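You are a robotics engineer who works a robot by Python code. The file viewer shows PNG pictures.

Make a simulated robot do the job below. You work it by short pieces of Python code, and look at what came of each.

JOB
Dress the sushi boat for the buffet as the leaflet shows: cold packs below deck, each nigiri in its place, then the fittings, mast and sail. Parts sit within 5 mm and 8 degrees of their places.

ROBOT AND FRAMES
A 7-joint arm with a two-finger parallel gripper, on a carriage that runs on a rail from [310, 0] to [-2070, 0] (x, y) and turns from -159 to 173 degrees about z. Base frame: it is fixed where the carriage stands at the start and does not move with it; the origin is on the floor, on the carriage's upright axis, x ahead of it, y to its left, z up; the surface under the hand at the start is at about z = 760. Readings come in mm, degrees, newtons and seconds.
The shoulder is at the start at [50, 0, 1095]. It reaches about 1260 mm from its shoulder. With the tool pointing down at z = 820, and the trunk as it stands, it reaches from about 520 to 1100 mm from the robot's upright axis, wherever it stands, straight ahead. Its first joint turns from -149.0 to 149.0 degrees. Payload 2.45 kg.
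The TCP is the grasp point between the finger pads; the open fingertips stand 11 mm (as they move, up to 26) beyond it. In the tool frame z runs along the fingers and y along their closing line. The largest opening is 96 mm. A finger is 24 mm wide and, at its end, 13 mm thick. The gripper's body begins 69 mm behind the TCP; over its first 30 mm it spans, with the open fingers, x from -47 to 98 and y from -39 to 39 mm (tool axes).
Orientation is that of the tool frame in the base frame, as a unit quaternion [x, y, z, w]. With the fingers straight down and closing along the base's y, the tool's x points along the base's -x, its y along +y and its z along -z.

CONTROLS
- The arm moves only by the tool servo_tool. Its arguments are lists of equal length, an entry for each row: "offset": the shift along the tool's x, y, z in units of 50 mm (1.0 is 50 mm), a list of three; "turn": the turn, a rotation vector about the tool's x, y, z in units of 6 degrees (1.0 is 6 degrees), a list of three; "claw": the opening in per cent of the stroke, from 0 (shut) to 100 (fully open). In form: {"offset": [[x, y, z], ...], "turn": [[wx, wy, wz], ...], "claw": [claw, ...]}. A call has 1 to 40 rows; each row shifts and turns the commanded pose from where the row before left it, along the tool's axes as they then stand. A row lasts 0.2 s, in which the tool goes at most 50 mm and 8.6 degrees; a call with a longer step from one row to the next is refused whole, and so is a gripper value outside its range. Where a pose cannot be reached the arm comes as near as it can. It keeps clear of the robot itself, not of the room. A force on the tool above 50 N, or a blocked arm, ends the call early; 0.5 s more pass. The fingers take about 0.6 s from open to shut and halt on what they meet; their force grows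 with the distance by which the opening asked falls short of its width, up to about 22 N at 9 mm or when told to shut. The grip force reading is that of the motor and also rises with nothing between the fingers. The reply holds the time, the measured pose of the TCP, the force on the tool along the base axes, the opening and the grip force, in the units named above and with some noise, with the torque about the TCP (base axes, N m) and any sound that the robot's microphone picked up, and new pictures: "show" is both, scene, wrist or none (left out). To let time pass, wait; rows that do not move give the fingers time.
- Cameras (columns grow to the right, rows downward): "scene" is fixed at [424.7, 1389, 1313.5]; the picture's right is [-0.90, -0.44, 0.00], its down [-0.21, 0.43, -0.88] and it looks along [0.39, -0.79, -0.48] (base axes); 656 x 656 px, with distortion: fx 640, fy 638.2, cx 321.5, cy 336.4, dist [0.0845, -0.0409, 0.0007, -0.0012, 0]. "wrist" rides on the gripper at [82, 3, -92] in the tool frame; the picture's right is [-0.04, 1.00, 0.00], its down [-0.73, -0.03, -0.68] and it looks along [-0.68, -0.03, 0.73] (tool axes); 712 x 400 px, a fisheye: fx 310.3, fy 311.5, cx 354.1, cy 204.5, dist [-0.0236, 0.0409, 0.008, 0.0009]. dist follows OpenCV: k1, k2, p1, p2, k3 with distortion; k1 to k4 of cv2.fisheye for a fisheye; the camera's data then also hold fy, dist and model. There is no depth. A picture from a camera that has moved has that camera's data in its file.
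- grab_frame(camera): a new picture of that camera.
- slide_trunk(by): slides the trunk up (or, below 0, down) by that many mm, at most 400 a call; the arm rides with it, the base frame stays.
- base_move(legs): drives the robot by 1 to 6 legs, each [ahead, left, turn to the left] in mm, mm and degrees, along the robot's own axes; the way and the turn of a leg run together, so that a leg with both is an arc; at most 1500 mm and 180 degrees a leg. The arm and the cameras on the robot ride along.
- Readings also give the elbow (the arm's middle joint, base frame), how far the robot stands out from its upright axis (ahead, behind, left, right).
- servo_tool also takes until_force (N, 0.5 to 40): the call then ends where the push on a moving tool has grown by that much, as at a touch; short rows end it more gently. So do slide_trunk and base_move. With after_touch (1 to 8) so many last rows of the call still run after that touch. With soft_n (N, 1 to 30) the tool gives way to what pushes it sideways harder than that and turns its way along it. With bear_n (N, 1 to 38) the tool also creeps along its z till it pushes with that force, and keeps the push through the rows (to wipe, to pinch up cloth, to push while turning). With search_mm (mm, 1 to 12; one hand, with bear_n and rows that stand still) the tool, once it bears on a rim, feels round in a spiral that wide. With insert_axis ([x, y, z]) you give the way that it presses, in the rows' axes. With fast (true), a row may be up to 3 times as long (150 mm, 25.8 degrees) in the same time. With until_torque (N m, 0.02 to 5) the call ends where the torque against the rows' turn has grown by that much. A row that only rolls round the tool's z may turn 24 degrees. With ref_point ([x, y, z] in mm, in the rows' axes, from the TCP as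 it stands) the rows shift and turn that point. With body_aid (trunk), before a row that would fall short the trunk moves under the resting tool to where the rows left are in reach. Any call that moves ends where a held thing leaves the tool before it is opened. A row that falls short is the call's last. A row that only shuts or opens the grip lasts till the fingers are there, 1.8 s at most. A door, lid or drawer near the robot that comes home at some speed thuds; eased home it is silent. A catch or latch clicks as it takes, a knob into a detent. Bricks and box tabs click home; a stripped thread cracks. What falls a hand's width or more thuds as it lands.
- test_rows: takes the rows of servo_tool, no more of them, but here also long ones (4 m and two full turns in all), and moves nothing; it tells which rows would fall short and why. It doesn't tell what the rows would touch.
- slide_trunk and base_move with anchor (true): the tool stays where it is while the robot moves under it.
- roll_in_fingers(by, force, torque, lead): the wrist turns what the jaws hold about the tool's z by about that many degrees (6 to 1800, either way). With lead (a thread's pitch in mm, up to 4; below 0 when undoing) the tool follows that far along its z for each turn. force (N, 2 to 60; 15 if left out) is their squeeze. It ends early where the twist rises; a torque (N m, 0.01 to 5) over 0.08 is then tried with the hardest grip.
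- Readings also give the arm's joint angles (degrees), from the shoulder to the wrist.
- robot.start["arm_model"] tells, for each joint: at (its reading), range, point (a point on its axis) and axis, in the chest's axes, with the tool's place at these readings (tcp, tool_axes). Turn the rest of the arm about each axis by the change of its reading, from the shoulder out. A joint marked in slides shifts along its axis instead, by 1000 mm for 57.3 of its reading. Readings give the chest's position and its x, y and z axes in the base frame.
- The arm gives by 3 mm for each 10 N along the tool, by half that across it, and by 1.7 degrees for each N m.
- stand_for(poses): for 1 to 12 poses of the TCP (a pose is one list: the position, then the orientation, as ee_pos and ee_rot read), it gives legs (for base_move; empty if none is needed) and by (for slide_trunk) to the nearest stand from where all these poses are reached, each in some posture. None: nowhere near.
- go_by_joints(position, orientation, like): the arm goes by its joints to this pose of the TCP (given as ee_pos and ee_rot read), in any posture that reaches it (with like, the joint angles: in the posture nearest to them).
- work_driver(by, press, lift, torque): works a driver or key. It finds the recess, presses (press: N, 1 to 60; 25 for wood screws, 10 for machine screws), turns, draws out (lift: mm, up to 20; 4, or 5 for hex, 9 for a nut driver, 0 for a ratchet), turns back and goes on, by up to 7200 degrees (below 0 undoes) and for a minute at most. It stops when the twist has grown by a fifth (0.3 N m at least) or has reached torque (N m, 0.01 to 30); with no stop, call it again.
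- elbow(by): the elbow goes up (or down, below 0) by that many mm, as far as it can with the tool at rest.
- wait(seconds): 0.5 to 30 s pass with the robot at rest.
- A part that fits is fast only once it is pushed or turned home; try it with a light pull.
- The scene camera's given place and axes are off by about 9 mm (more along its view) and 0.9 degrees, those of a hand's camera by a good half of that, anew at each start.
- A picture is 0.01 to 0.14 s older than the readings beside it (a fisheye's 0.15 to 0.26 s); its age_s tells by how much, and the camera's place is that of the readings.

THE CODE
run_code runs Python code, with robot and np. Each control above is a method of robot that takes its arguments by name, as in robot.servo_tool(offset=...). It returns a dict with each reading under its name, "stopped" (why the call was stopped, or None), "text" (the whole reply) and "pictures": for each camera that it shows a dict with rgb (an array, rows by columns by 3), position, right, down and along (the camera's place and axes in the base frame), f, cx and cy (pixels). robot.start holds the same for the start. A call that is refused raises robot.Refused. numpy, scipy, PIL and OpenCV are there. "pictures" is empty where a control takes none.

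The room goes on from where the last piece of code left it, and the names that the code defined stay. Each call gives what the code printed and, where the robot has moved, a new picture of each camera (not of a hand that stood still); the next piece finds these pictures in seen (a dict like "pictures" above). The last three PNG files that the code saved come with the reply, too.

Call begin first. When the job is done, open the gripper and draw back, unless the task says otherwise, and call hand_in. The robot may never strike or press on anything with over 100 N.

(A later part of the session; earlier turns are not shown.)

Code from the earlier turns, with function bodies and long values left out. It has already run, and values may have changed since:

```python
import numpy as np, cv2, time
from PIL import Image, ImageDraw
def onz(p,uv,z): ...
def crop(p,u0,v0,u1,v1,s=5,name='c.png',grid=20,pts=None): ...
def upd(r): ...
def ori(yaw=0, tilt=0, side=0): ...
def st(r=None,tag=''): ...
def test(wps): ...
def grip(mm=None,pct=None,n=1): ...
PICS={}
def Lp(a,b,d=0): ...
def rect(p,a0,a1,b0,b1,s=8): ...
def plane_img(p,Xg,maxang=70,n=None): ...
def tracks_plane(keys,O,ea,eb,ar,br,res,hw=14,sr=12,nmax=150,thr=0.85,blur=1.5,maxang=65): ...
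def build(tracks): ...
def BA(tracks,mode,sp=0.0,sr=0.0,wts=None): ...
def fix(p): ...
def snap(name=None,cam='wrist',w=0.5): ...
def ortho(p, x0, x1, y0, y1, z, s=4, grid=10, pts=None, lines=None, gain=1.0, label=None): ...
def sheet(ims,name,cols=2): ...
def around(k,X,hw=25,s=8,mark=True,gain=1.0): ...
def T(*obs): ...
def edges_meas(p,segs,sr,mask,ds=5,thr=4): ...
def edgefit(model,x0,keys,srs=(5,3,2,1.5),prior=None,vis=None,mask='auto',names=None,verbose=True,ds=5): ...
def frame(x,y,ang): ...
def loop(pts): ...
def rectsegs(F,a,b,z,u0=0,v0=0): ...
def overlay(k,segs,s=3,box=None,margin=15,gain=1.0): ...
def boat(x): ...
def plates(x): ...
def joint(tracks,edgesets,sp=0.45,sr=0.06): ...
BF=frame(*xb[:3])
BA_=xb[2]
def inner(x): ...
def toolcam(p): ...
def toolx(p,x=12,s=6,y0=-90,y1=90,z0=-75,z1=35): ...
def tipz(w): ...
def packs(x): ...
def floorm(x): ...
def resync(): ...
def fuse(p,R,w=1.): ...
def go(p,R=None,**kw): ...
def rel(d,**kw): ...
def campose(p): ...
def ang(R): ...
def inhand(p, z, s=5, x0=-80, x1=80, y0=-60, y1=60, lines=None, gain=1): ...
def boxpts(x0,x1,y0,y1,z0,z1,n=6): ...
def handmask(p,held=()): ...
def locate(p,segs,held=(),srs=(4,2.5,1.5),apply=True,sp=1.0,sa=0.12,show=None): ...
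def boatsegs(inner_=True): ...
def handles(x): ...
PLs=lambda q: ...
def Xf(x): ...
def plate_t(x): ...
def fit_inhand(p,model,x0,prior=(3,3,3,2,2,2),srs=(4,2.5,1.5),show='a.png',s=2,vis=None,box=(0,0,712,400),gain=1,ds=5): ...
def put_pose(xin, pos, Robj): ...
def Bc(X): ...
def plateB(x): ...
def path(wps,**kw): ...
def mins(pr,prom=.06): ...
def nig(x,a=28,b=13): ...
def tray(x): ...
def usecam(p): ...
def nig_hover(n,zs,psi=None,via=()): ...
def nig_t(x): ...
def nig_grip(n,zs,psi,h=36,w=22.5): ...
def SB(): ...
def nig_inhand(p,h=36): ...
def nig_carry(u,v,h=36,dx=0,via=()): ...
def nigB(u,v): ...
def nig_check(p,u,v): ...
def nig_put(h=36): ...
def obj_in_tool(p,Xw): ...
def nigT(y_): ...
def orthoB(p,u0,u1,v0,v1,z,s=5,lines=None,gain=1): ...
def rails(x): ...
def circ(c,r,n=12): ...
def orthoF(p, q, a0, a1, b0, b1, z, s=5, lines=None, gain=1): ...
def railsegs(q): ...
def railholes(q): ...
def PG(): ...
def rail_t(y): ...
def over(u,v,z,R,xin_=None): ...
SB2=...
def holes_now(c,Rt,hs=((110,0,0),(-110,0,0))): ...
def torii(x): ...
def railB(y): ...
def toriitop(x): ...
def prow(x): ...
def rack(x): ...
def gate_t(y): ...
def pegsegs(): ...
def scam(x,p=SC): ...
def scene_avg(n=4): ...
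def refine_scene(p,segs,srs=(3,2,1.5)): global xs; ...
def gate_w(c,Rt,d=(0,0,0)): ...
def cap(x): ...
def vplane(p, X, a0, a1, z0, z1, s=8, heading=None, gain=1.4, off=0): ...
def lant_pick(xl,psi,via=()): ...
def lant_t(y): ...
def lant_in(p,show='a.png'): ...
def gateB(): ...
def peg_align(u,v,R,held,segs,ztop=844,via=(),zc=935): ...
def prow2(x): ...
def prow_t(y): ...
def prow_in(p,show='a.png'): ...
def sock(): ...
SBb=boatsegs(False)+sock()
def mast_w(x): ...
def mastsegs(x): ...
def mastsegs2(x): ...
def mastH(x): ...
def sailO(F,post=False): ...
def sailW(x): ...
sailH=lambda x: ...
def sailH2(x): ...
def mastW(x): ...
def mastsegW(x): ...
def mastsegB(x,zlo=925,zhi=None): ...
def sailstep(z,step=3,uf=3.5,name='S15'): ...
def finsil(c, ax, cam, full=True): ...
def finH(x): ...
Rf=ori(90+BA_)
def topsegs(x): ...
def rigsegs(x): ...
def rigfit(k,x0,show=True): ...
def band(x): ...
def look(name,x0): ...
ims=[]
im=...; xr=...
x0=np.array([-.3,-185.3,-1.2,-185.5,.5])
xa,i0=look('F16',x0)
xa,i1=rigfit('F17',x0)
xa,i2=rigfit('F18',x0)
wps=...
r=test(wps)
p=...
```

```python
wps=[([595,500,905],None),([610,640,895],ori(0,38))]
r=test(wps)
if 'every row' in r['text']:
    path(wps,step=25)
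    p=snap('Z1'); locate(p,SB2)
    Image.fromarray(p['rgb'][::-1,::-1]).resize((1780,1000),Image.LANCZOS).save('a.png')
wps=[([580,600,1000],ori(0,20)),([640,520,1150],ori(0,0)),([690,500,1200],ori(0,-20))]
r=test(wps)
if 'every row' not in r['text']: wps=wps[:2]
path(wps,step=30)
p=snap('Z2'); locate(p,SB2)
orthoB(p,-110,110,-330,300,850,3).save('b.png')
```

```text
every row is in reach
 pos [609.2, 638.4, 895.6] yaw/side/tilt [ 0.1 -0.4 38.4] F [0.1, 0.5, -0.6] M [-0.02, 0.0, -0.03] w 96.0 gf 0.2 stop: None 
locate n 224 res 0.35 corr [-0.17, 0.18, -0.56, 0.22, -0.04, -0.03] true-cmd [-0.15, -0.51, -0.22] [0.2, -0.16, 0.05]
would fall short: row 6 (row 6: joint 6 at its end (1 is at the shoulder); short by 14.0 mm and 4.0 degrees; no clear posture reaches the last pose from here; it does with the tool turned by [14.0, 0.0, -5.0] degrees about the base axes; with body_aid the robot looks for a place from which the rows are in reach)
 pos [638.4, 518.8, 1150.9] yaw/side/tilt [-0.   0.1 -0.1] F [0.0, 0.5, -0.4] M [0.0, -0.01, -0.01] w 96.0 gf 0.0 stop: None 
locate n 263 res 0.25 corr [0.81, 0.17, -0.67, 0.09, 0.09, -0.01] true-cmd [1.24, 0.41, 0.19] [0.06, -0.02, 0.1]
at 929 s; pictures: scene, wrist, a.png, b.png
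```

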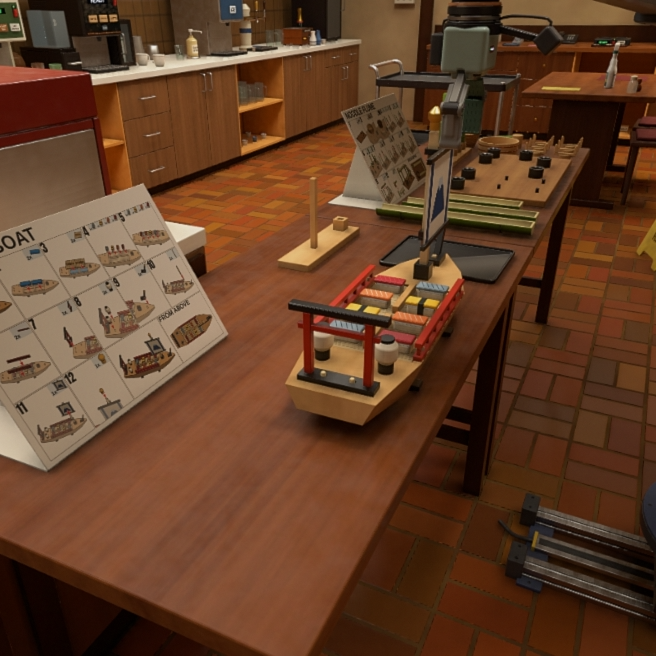

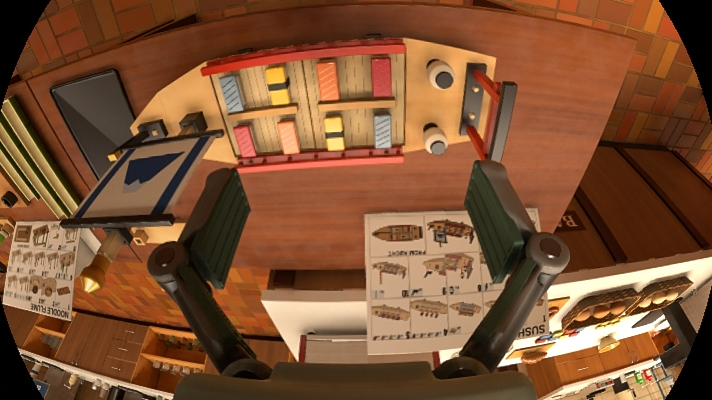

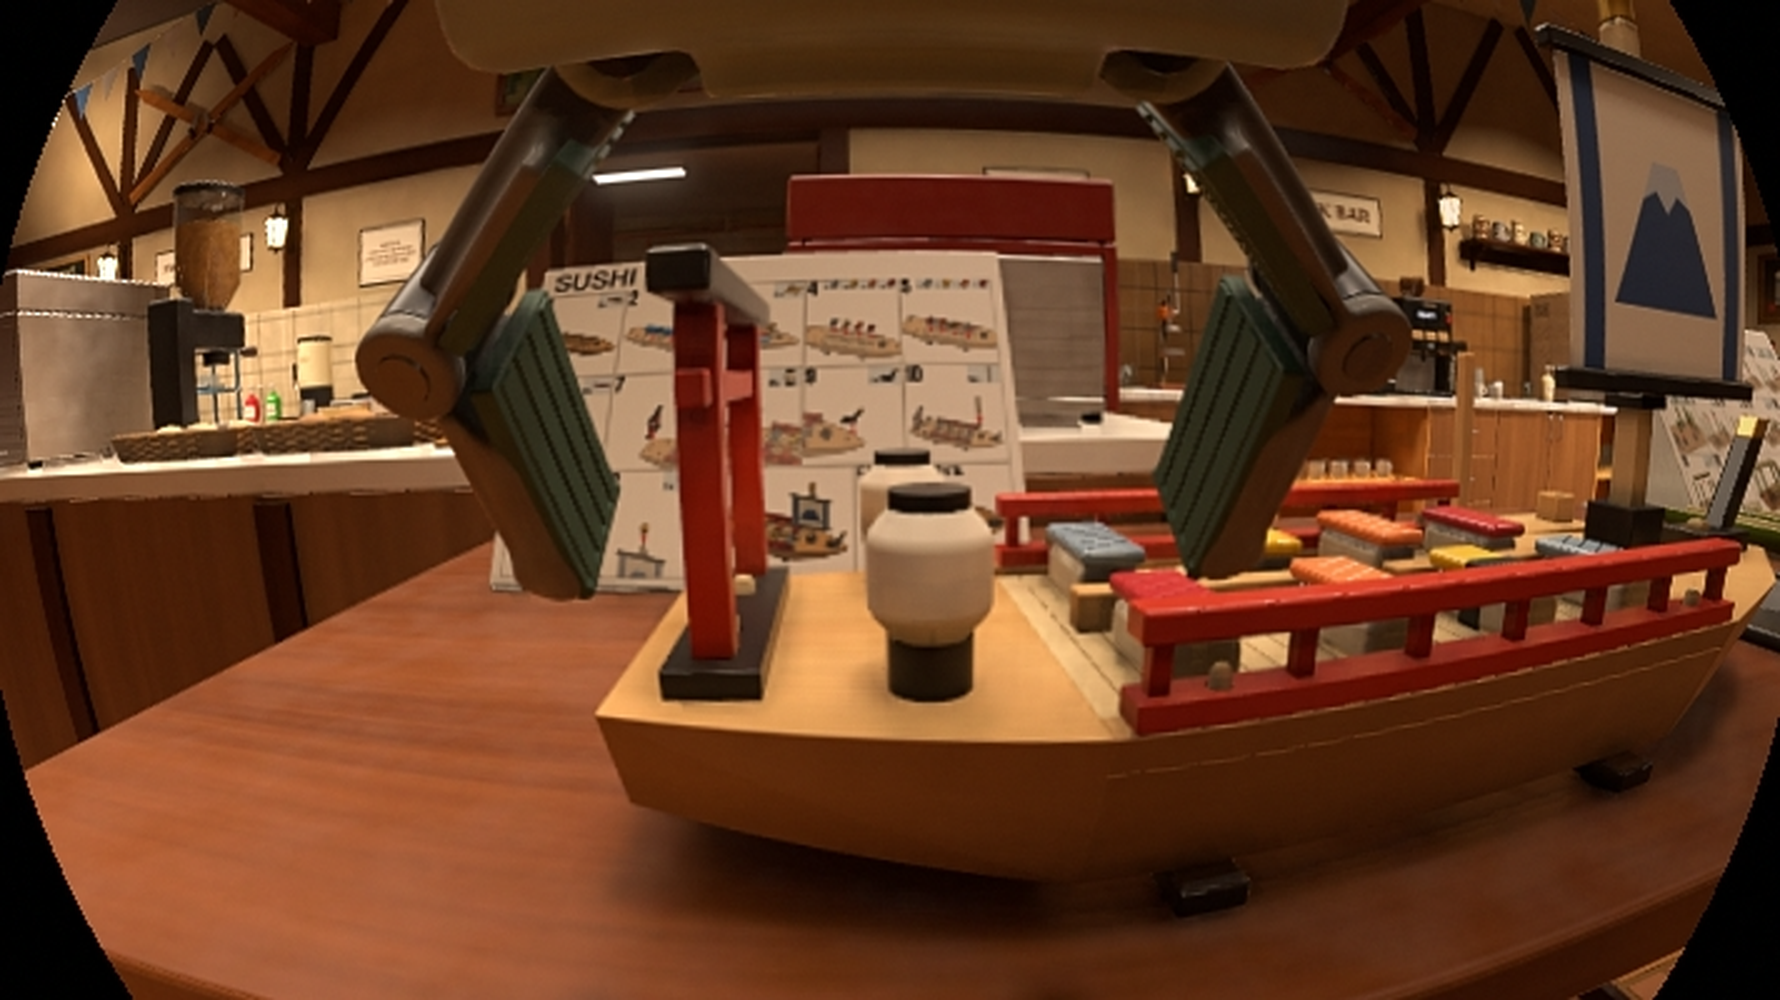

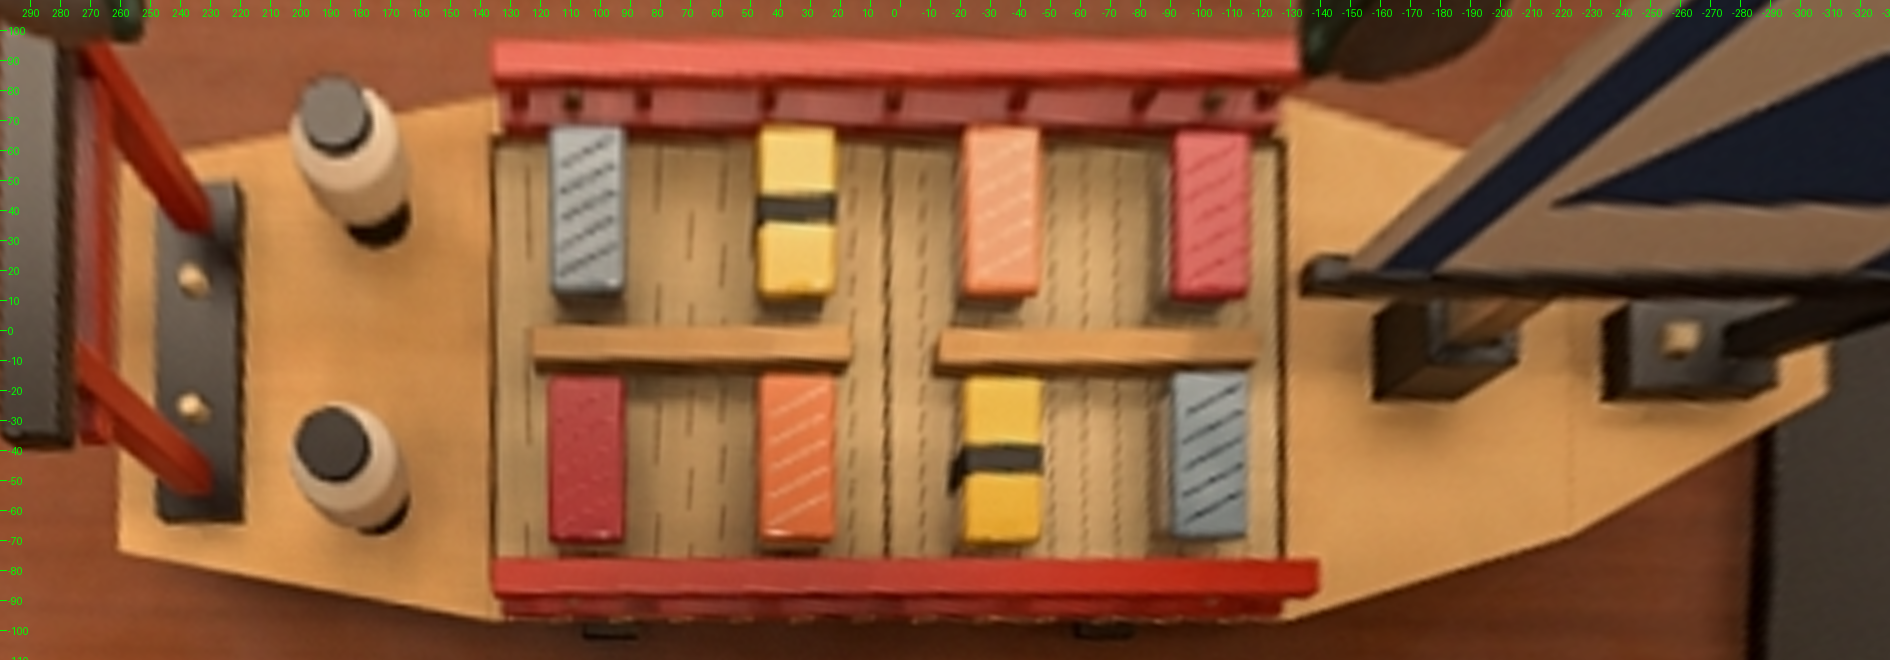

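```python
wps=[([520,470,1170],ori(0,0))]
r=test(wps)
if 'every row' in r['text']: path(wps,step=30)
p=snap('Z3'); locate(p,SB2)
tip=BF(-1.2,-185.2,1144)
a=crop(PICS['PA'],240,90,470,190,7,None,0).rotate(180)
b=orthoB(PICS['Z2'],-110,110,-330,300,850,2.5)
sheet([a,b],'a.png',1)
sheet([around(k,[tip,BF(-1,-185.2,1106)],30,8) for k in('Z2','Z3')],'b.png',2)
st()
```

```text
every row is in reach
 pos [520.1, 470.6, 1171.3] yaw/side/tilt [ 0.1 -0.   0.2] F [0.5, -0.3, -0.8] M [-0.01, -0.01, 0.03] w 96.0 gf 0.1 stop: None 
locate n 220 res 0.27 corr [0.31, -0.2, -0.84, 0.01, 0.02, -0.03] true-cmd [0.41, 1.53, -1.19] [0.12, -0.01, 0.05]
 pos [519.9, 470.6, 1171.3] yaw/side/tilt [-0.   0.2 -0.1] F [1.3, 0.5, 0.2] M [0.0, 0.03, -0.01] w 96.0 gf 0.1 stop: None
at 931 s; pictures: scene, wrist, a.png, b.png
```

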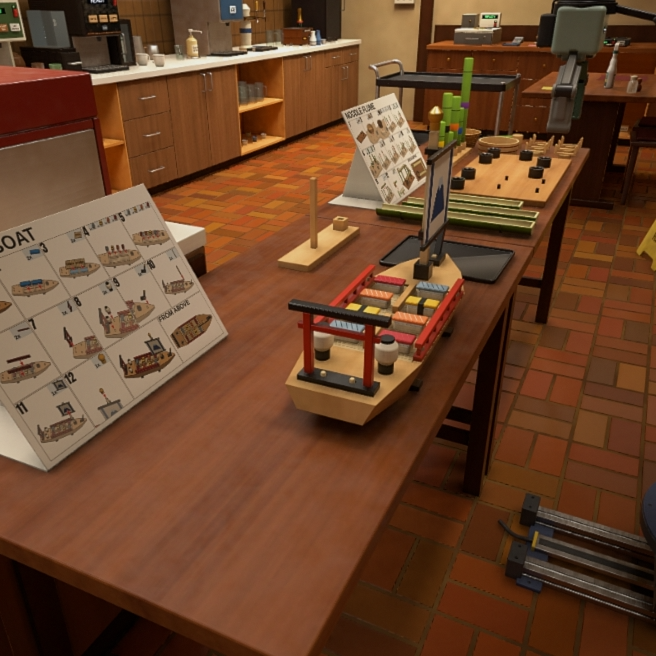

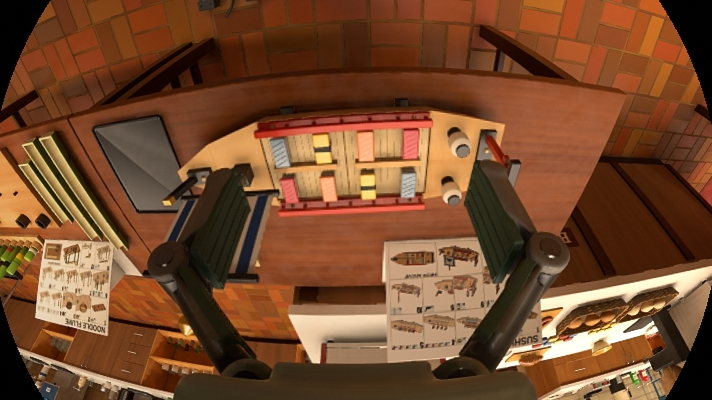

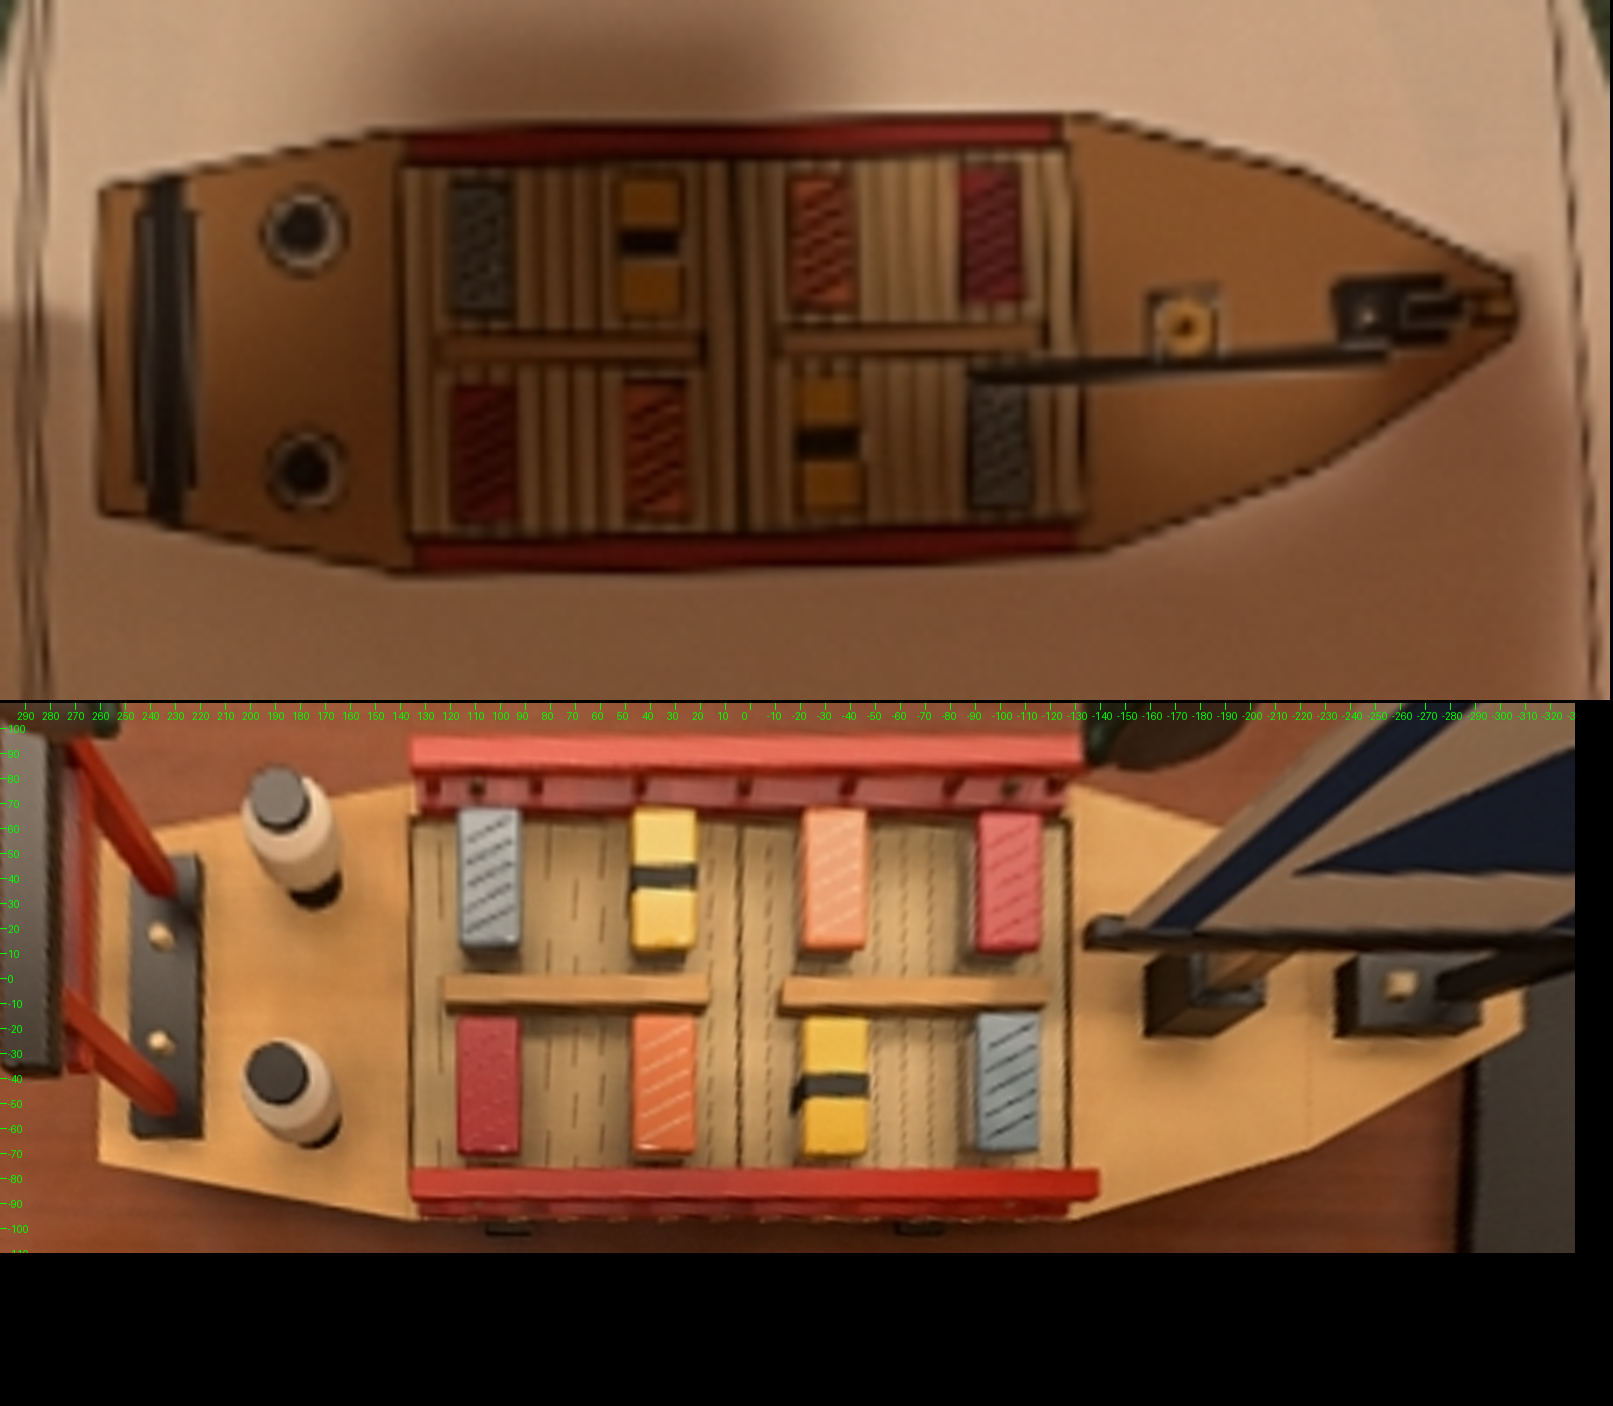

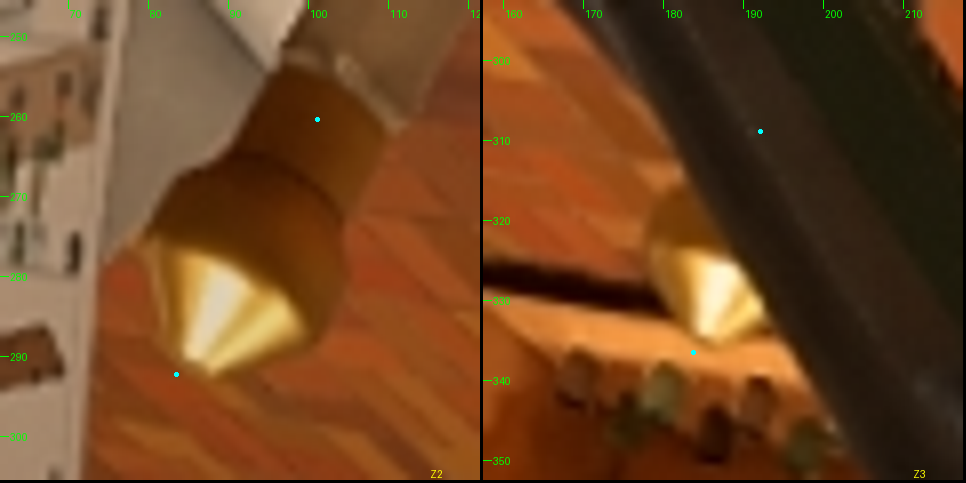

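```python
print(Bc(T(('F18',(355.1,135.6)),('Z2',(86.3,291.3)),('Z3',(186.2,334.3)))))
wps=[([600,400,1225],ori(0)),([742,263,1225],ori(BA_))]
r=test(wps)
if 'every row' in r['text']:
    path(wps,step=30)
    p=snap('Z4'); locate(p,SB2+sock(),[(-25,5,-15,15,75,125)])
    def m(x):
        Fm=mastW([x[0],x[1],x[2],x[3],1102.5,0]); c=Fm(0,0,1106); ax=Fm(0,0,1206)-c; ax/=np.linalg.norm(ax)
        return finsil(c+[0,0,x[4]],ax,p['position'])
    x=edgefit(m,[-.5,-185.2,-1.2,-185,0],[p],srs=(6,4,2.5,1.5),prior=(.3,.3,5,5,.3),ds=3,names='fu fv tu tv dz')
    overlay(p,m(x)+sock(),6,(300,5,410,175),gain=1.4).save('b.png')
```

```text
[ 751.   265.5 1141.3] [0.3 0.9 0.7]
[  -0.8 -183.1 1141.3]
every row is in reach
 pos [741.6, 261.8, 1226.1] yaw/side/tilt [ 1.6 -0.2 -0.1] F [-0.3, -0.6, -0.3] M [0.01, -0.01, 0.03] w 96.0 gf 0.0 stop: None 
locate n 187 res 0.34 corr [-0.03, -0.7, 1.45, -0.0, -0.07, 0.06] true-cmd [0.62, -0.75, 1.68] [0.07, 0.0, -0.01]
fit {'fu': -0.5, 'fv': -185.2, 'tu': -1.2, 'tv': -185.0, 'dz': 0.0} | res []
at 934 s; pictures: scene, wrist, b.png
```

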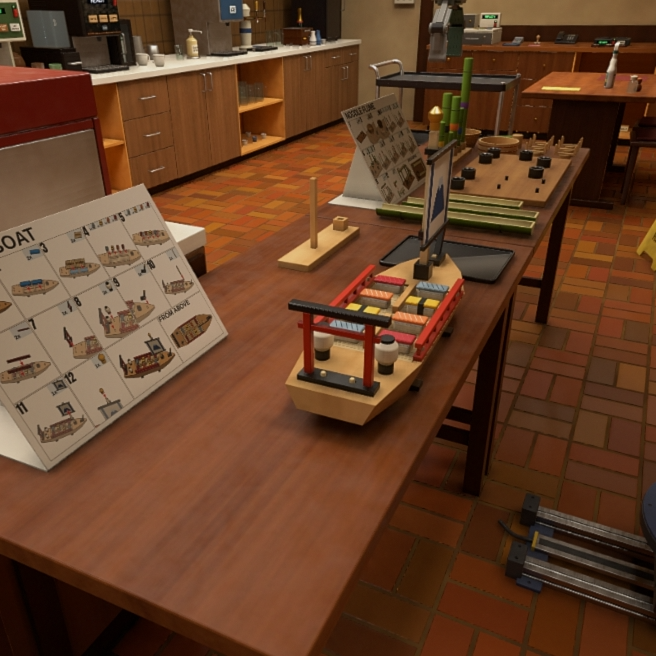

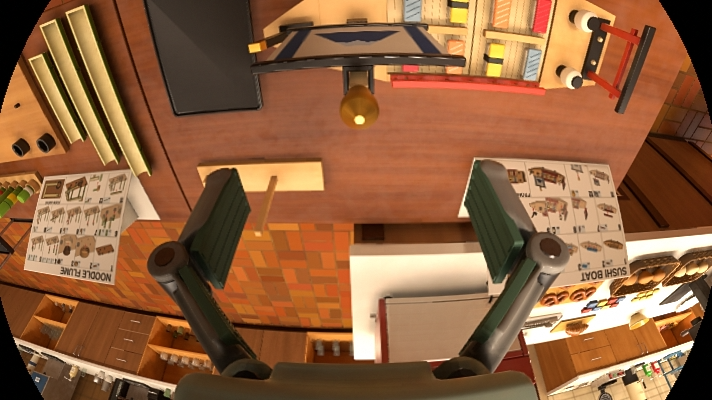

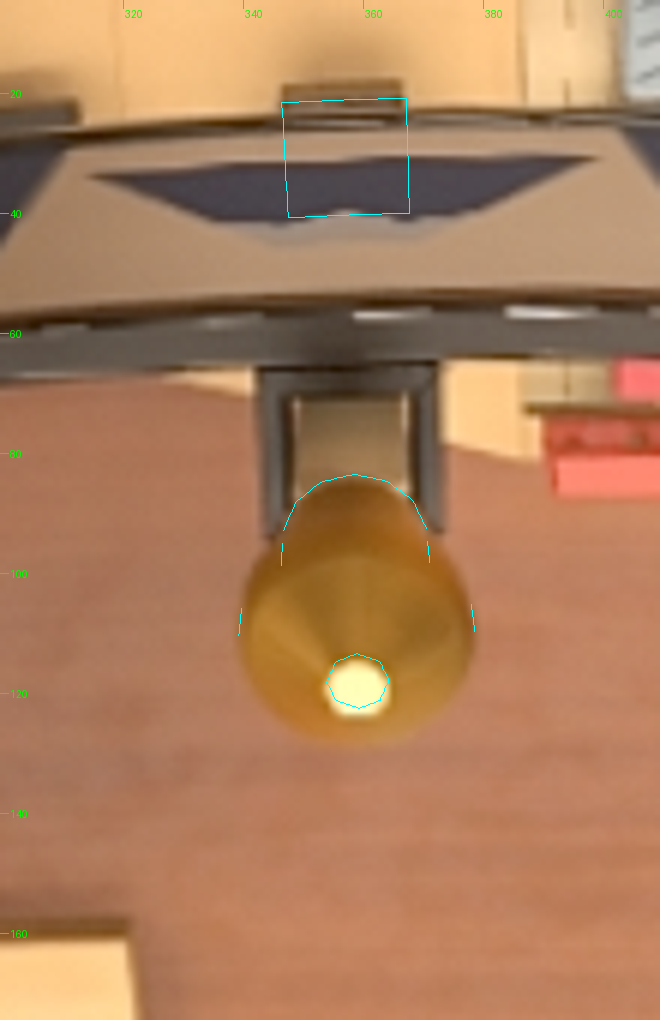

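```python
print(Bc(onz(PICS['Z4'],(359.0,119.2),1144)))
wps=[([600,400,1225],ori(0)),([520,470,1180],ori(0))]
r=test(wps)
if 'every row' in r['text']: path(wps,step=30)
upd(robot.wait(seconds=3)); st()
```

```text
[  -0.7 -185.1 1144. ]
every row is in reach
 pos [517.5, 470.0, 1179.7] yaw/side/tilt [-0.   0.1 -0. ] F [0.1, 0.8, -1.0] M [0.0, 0.01, 0.03] w 96.0 gf 0.0 stop: None 
 pos [517.5, 470.1, 1179.8] yaw/side/tilt [ 0.1  0.1 -0.1] F [0.3, -0.2, 0.0] M [-0.02, -0.01, 0.03] w 96.0 gf 0.1 stop: None
at 940 s; pictures: scene, wrist
```

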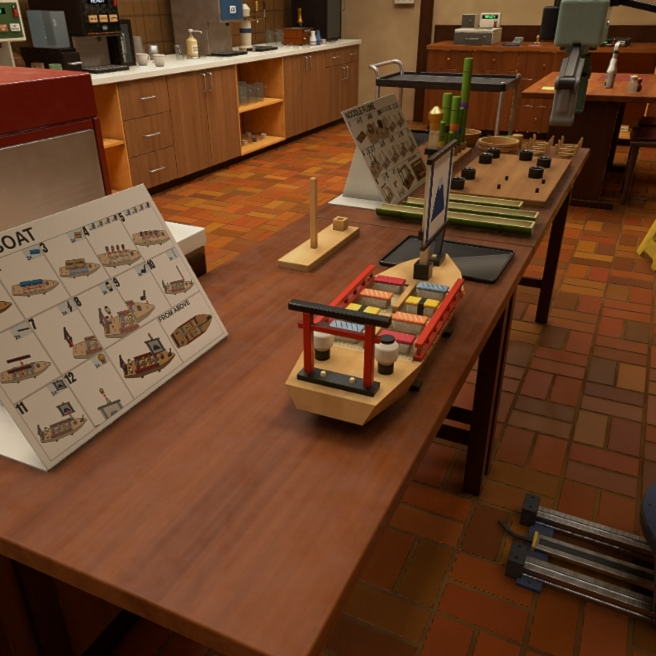

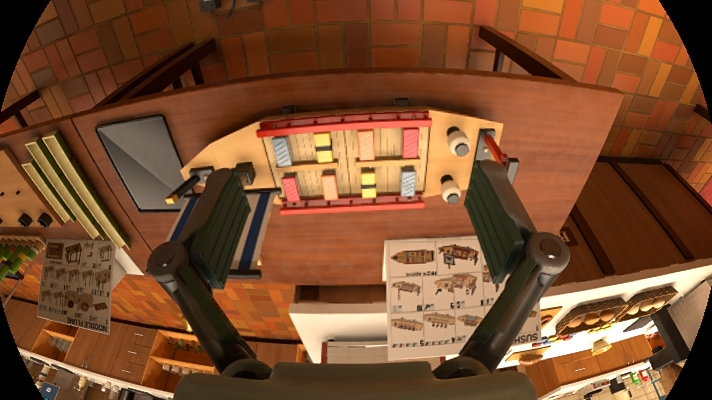

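Request:
hand_in()

```text
Handed in.
```

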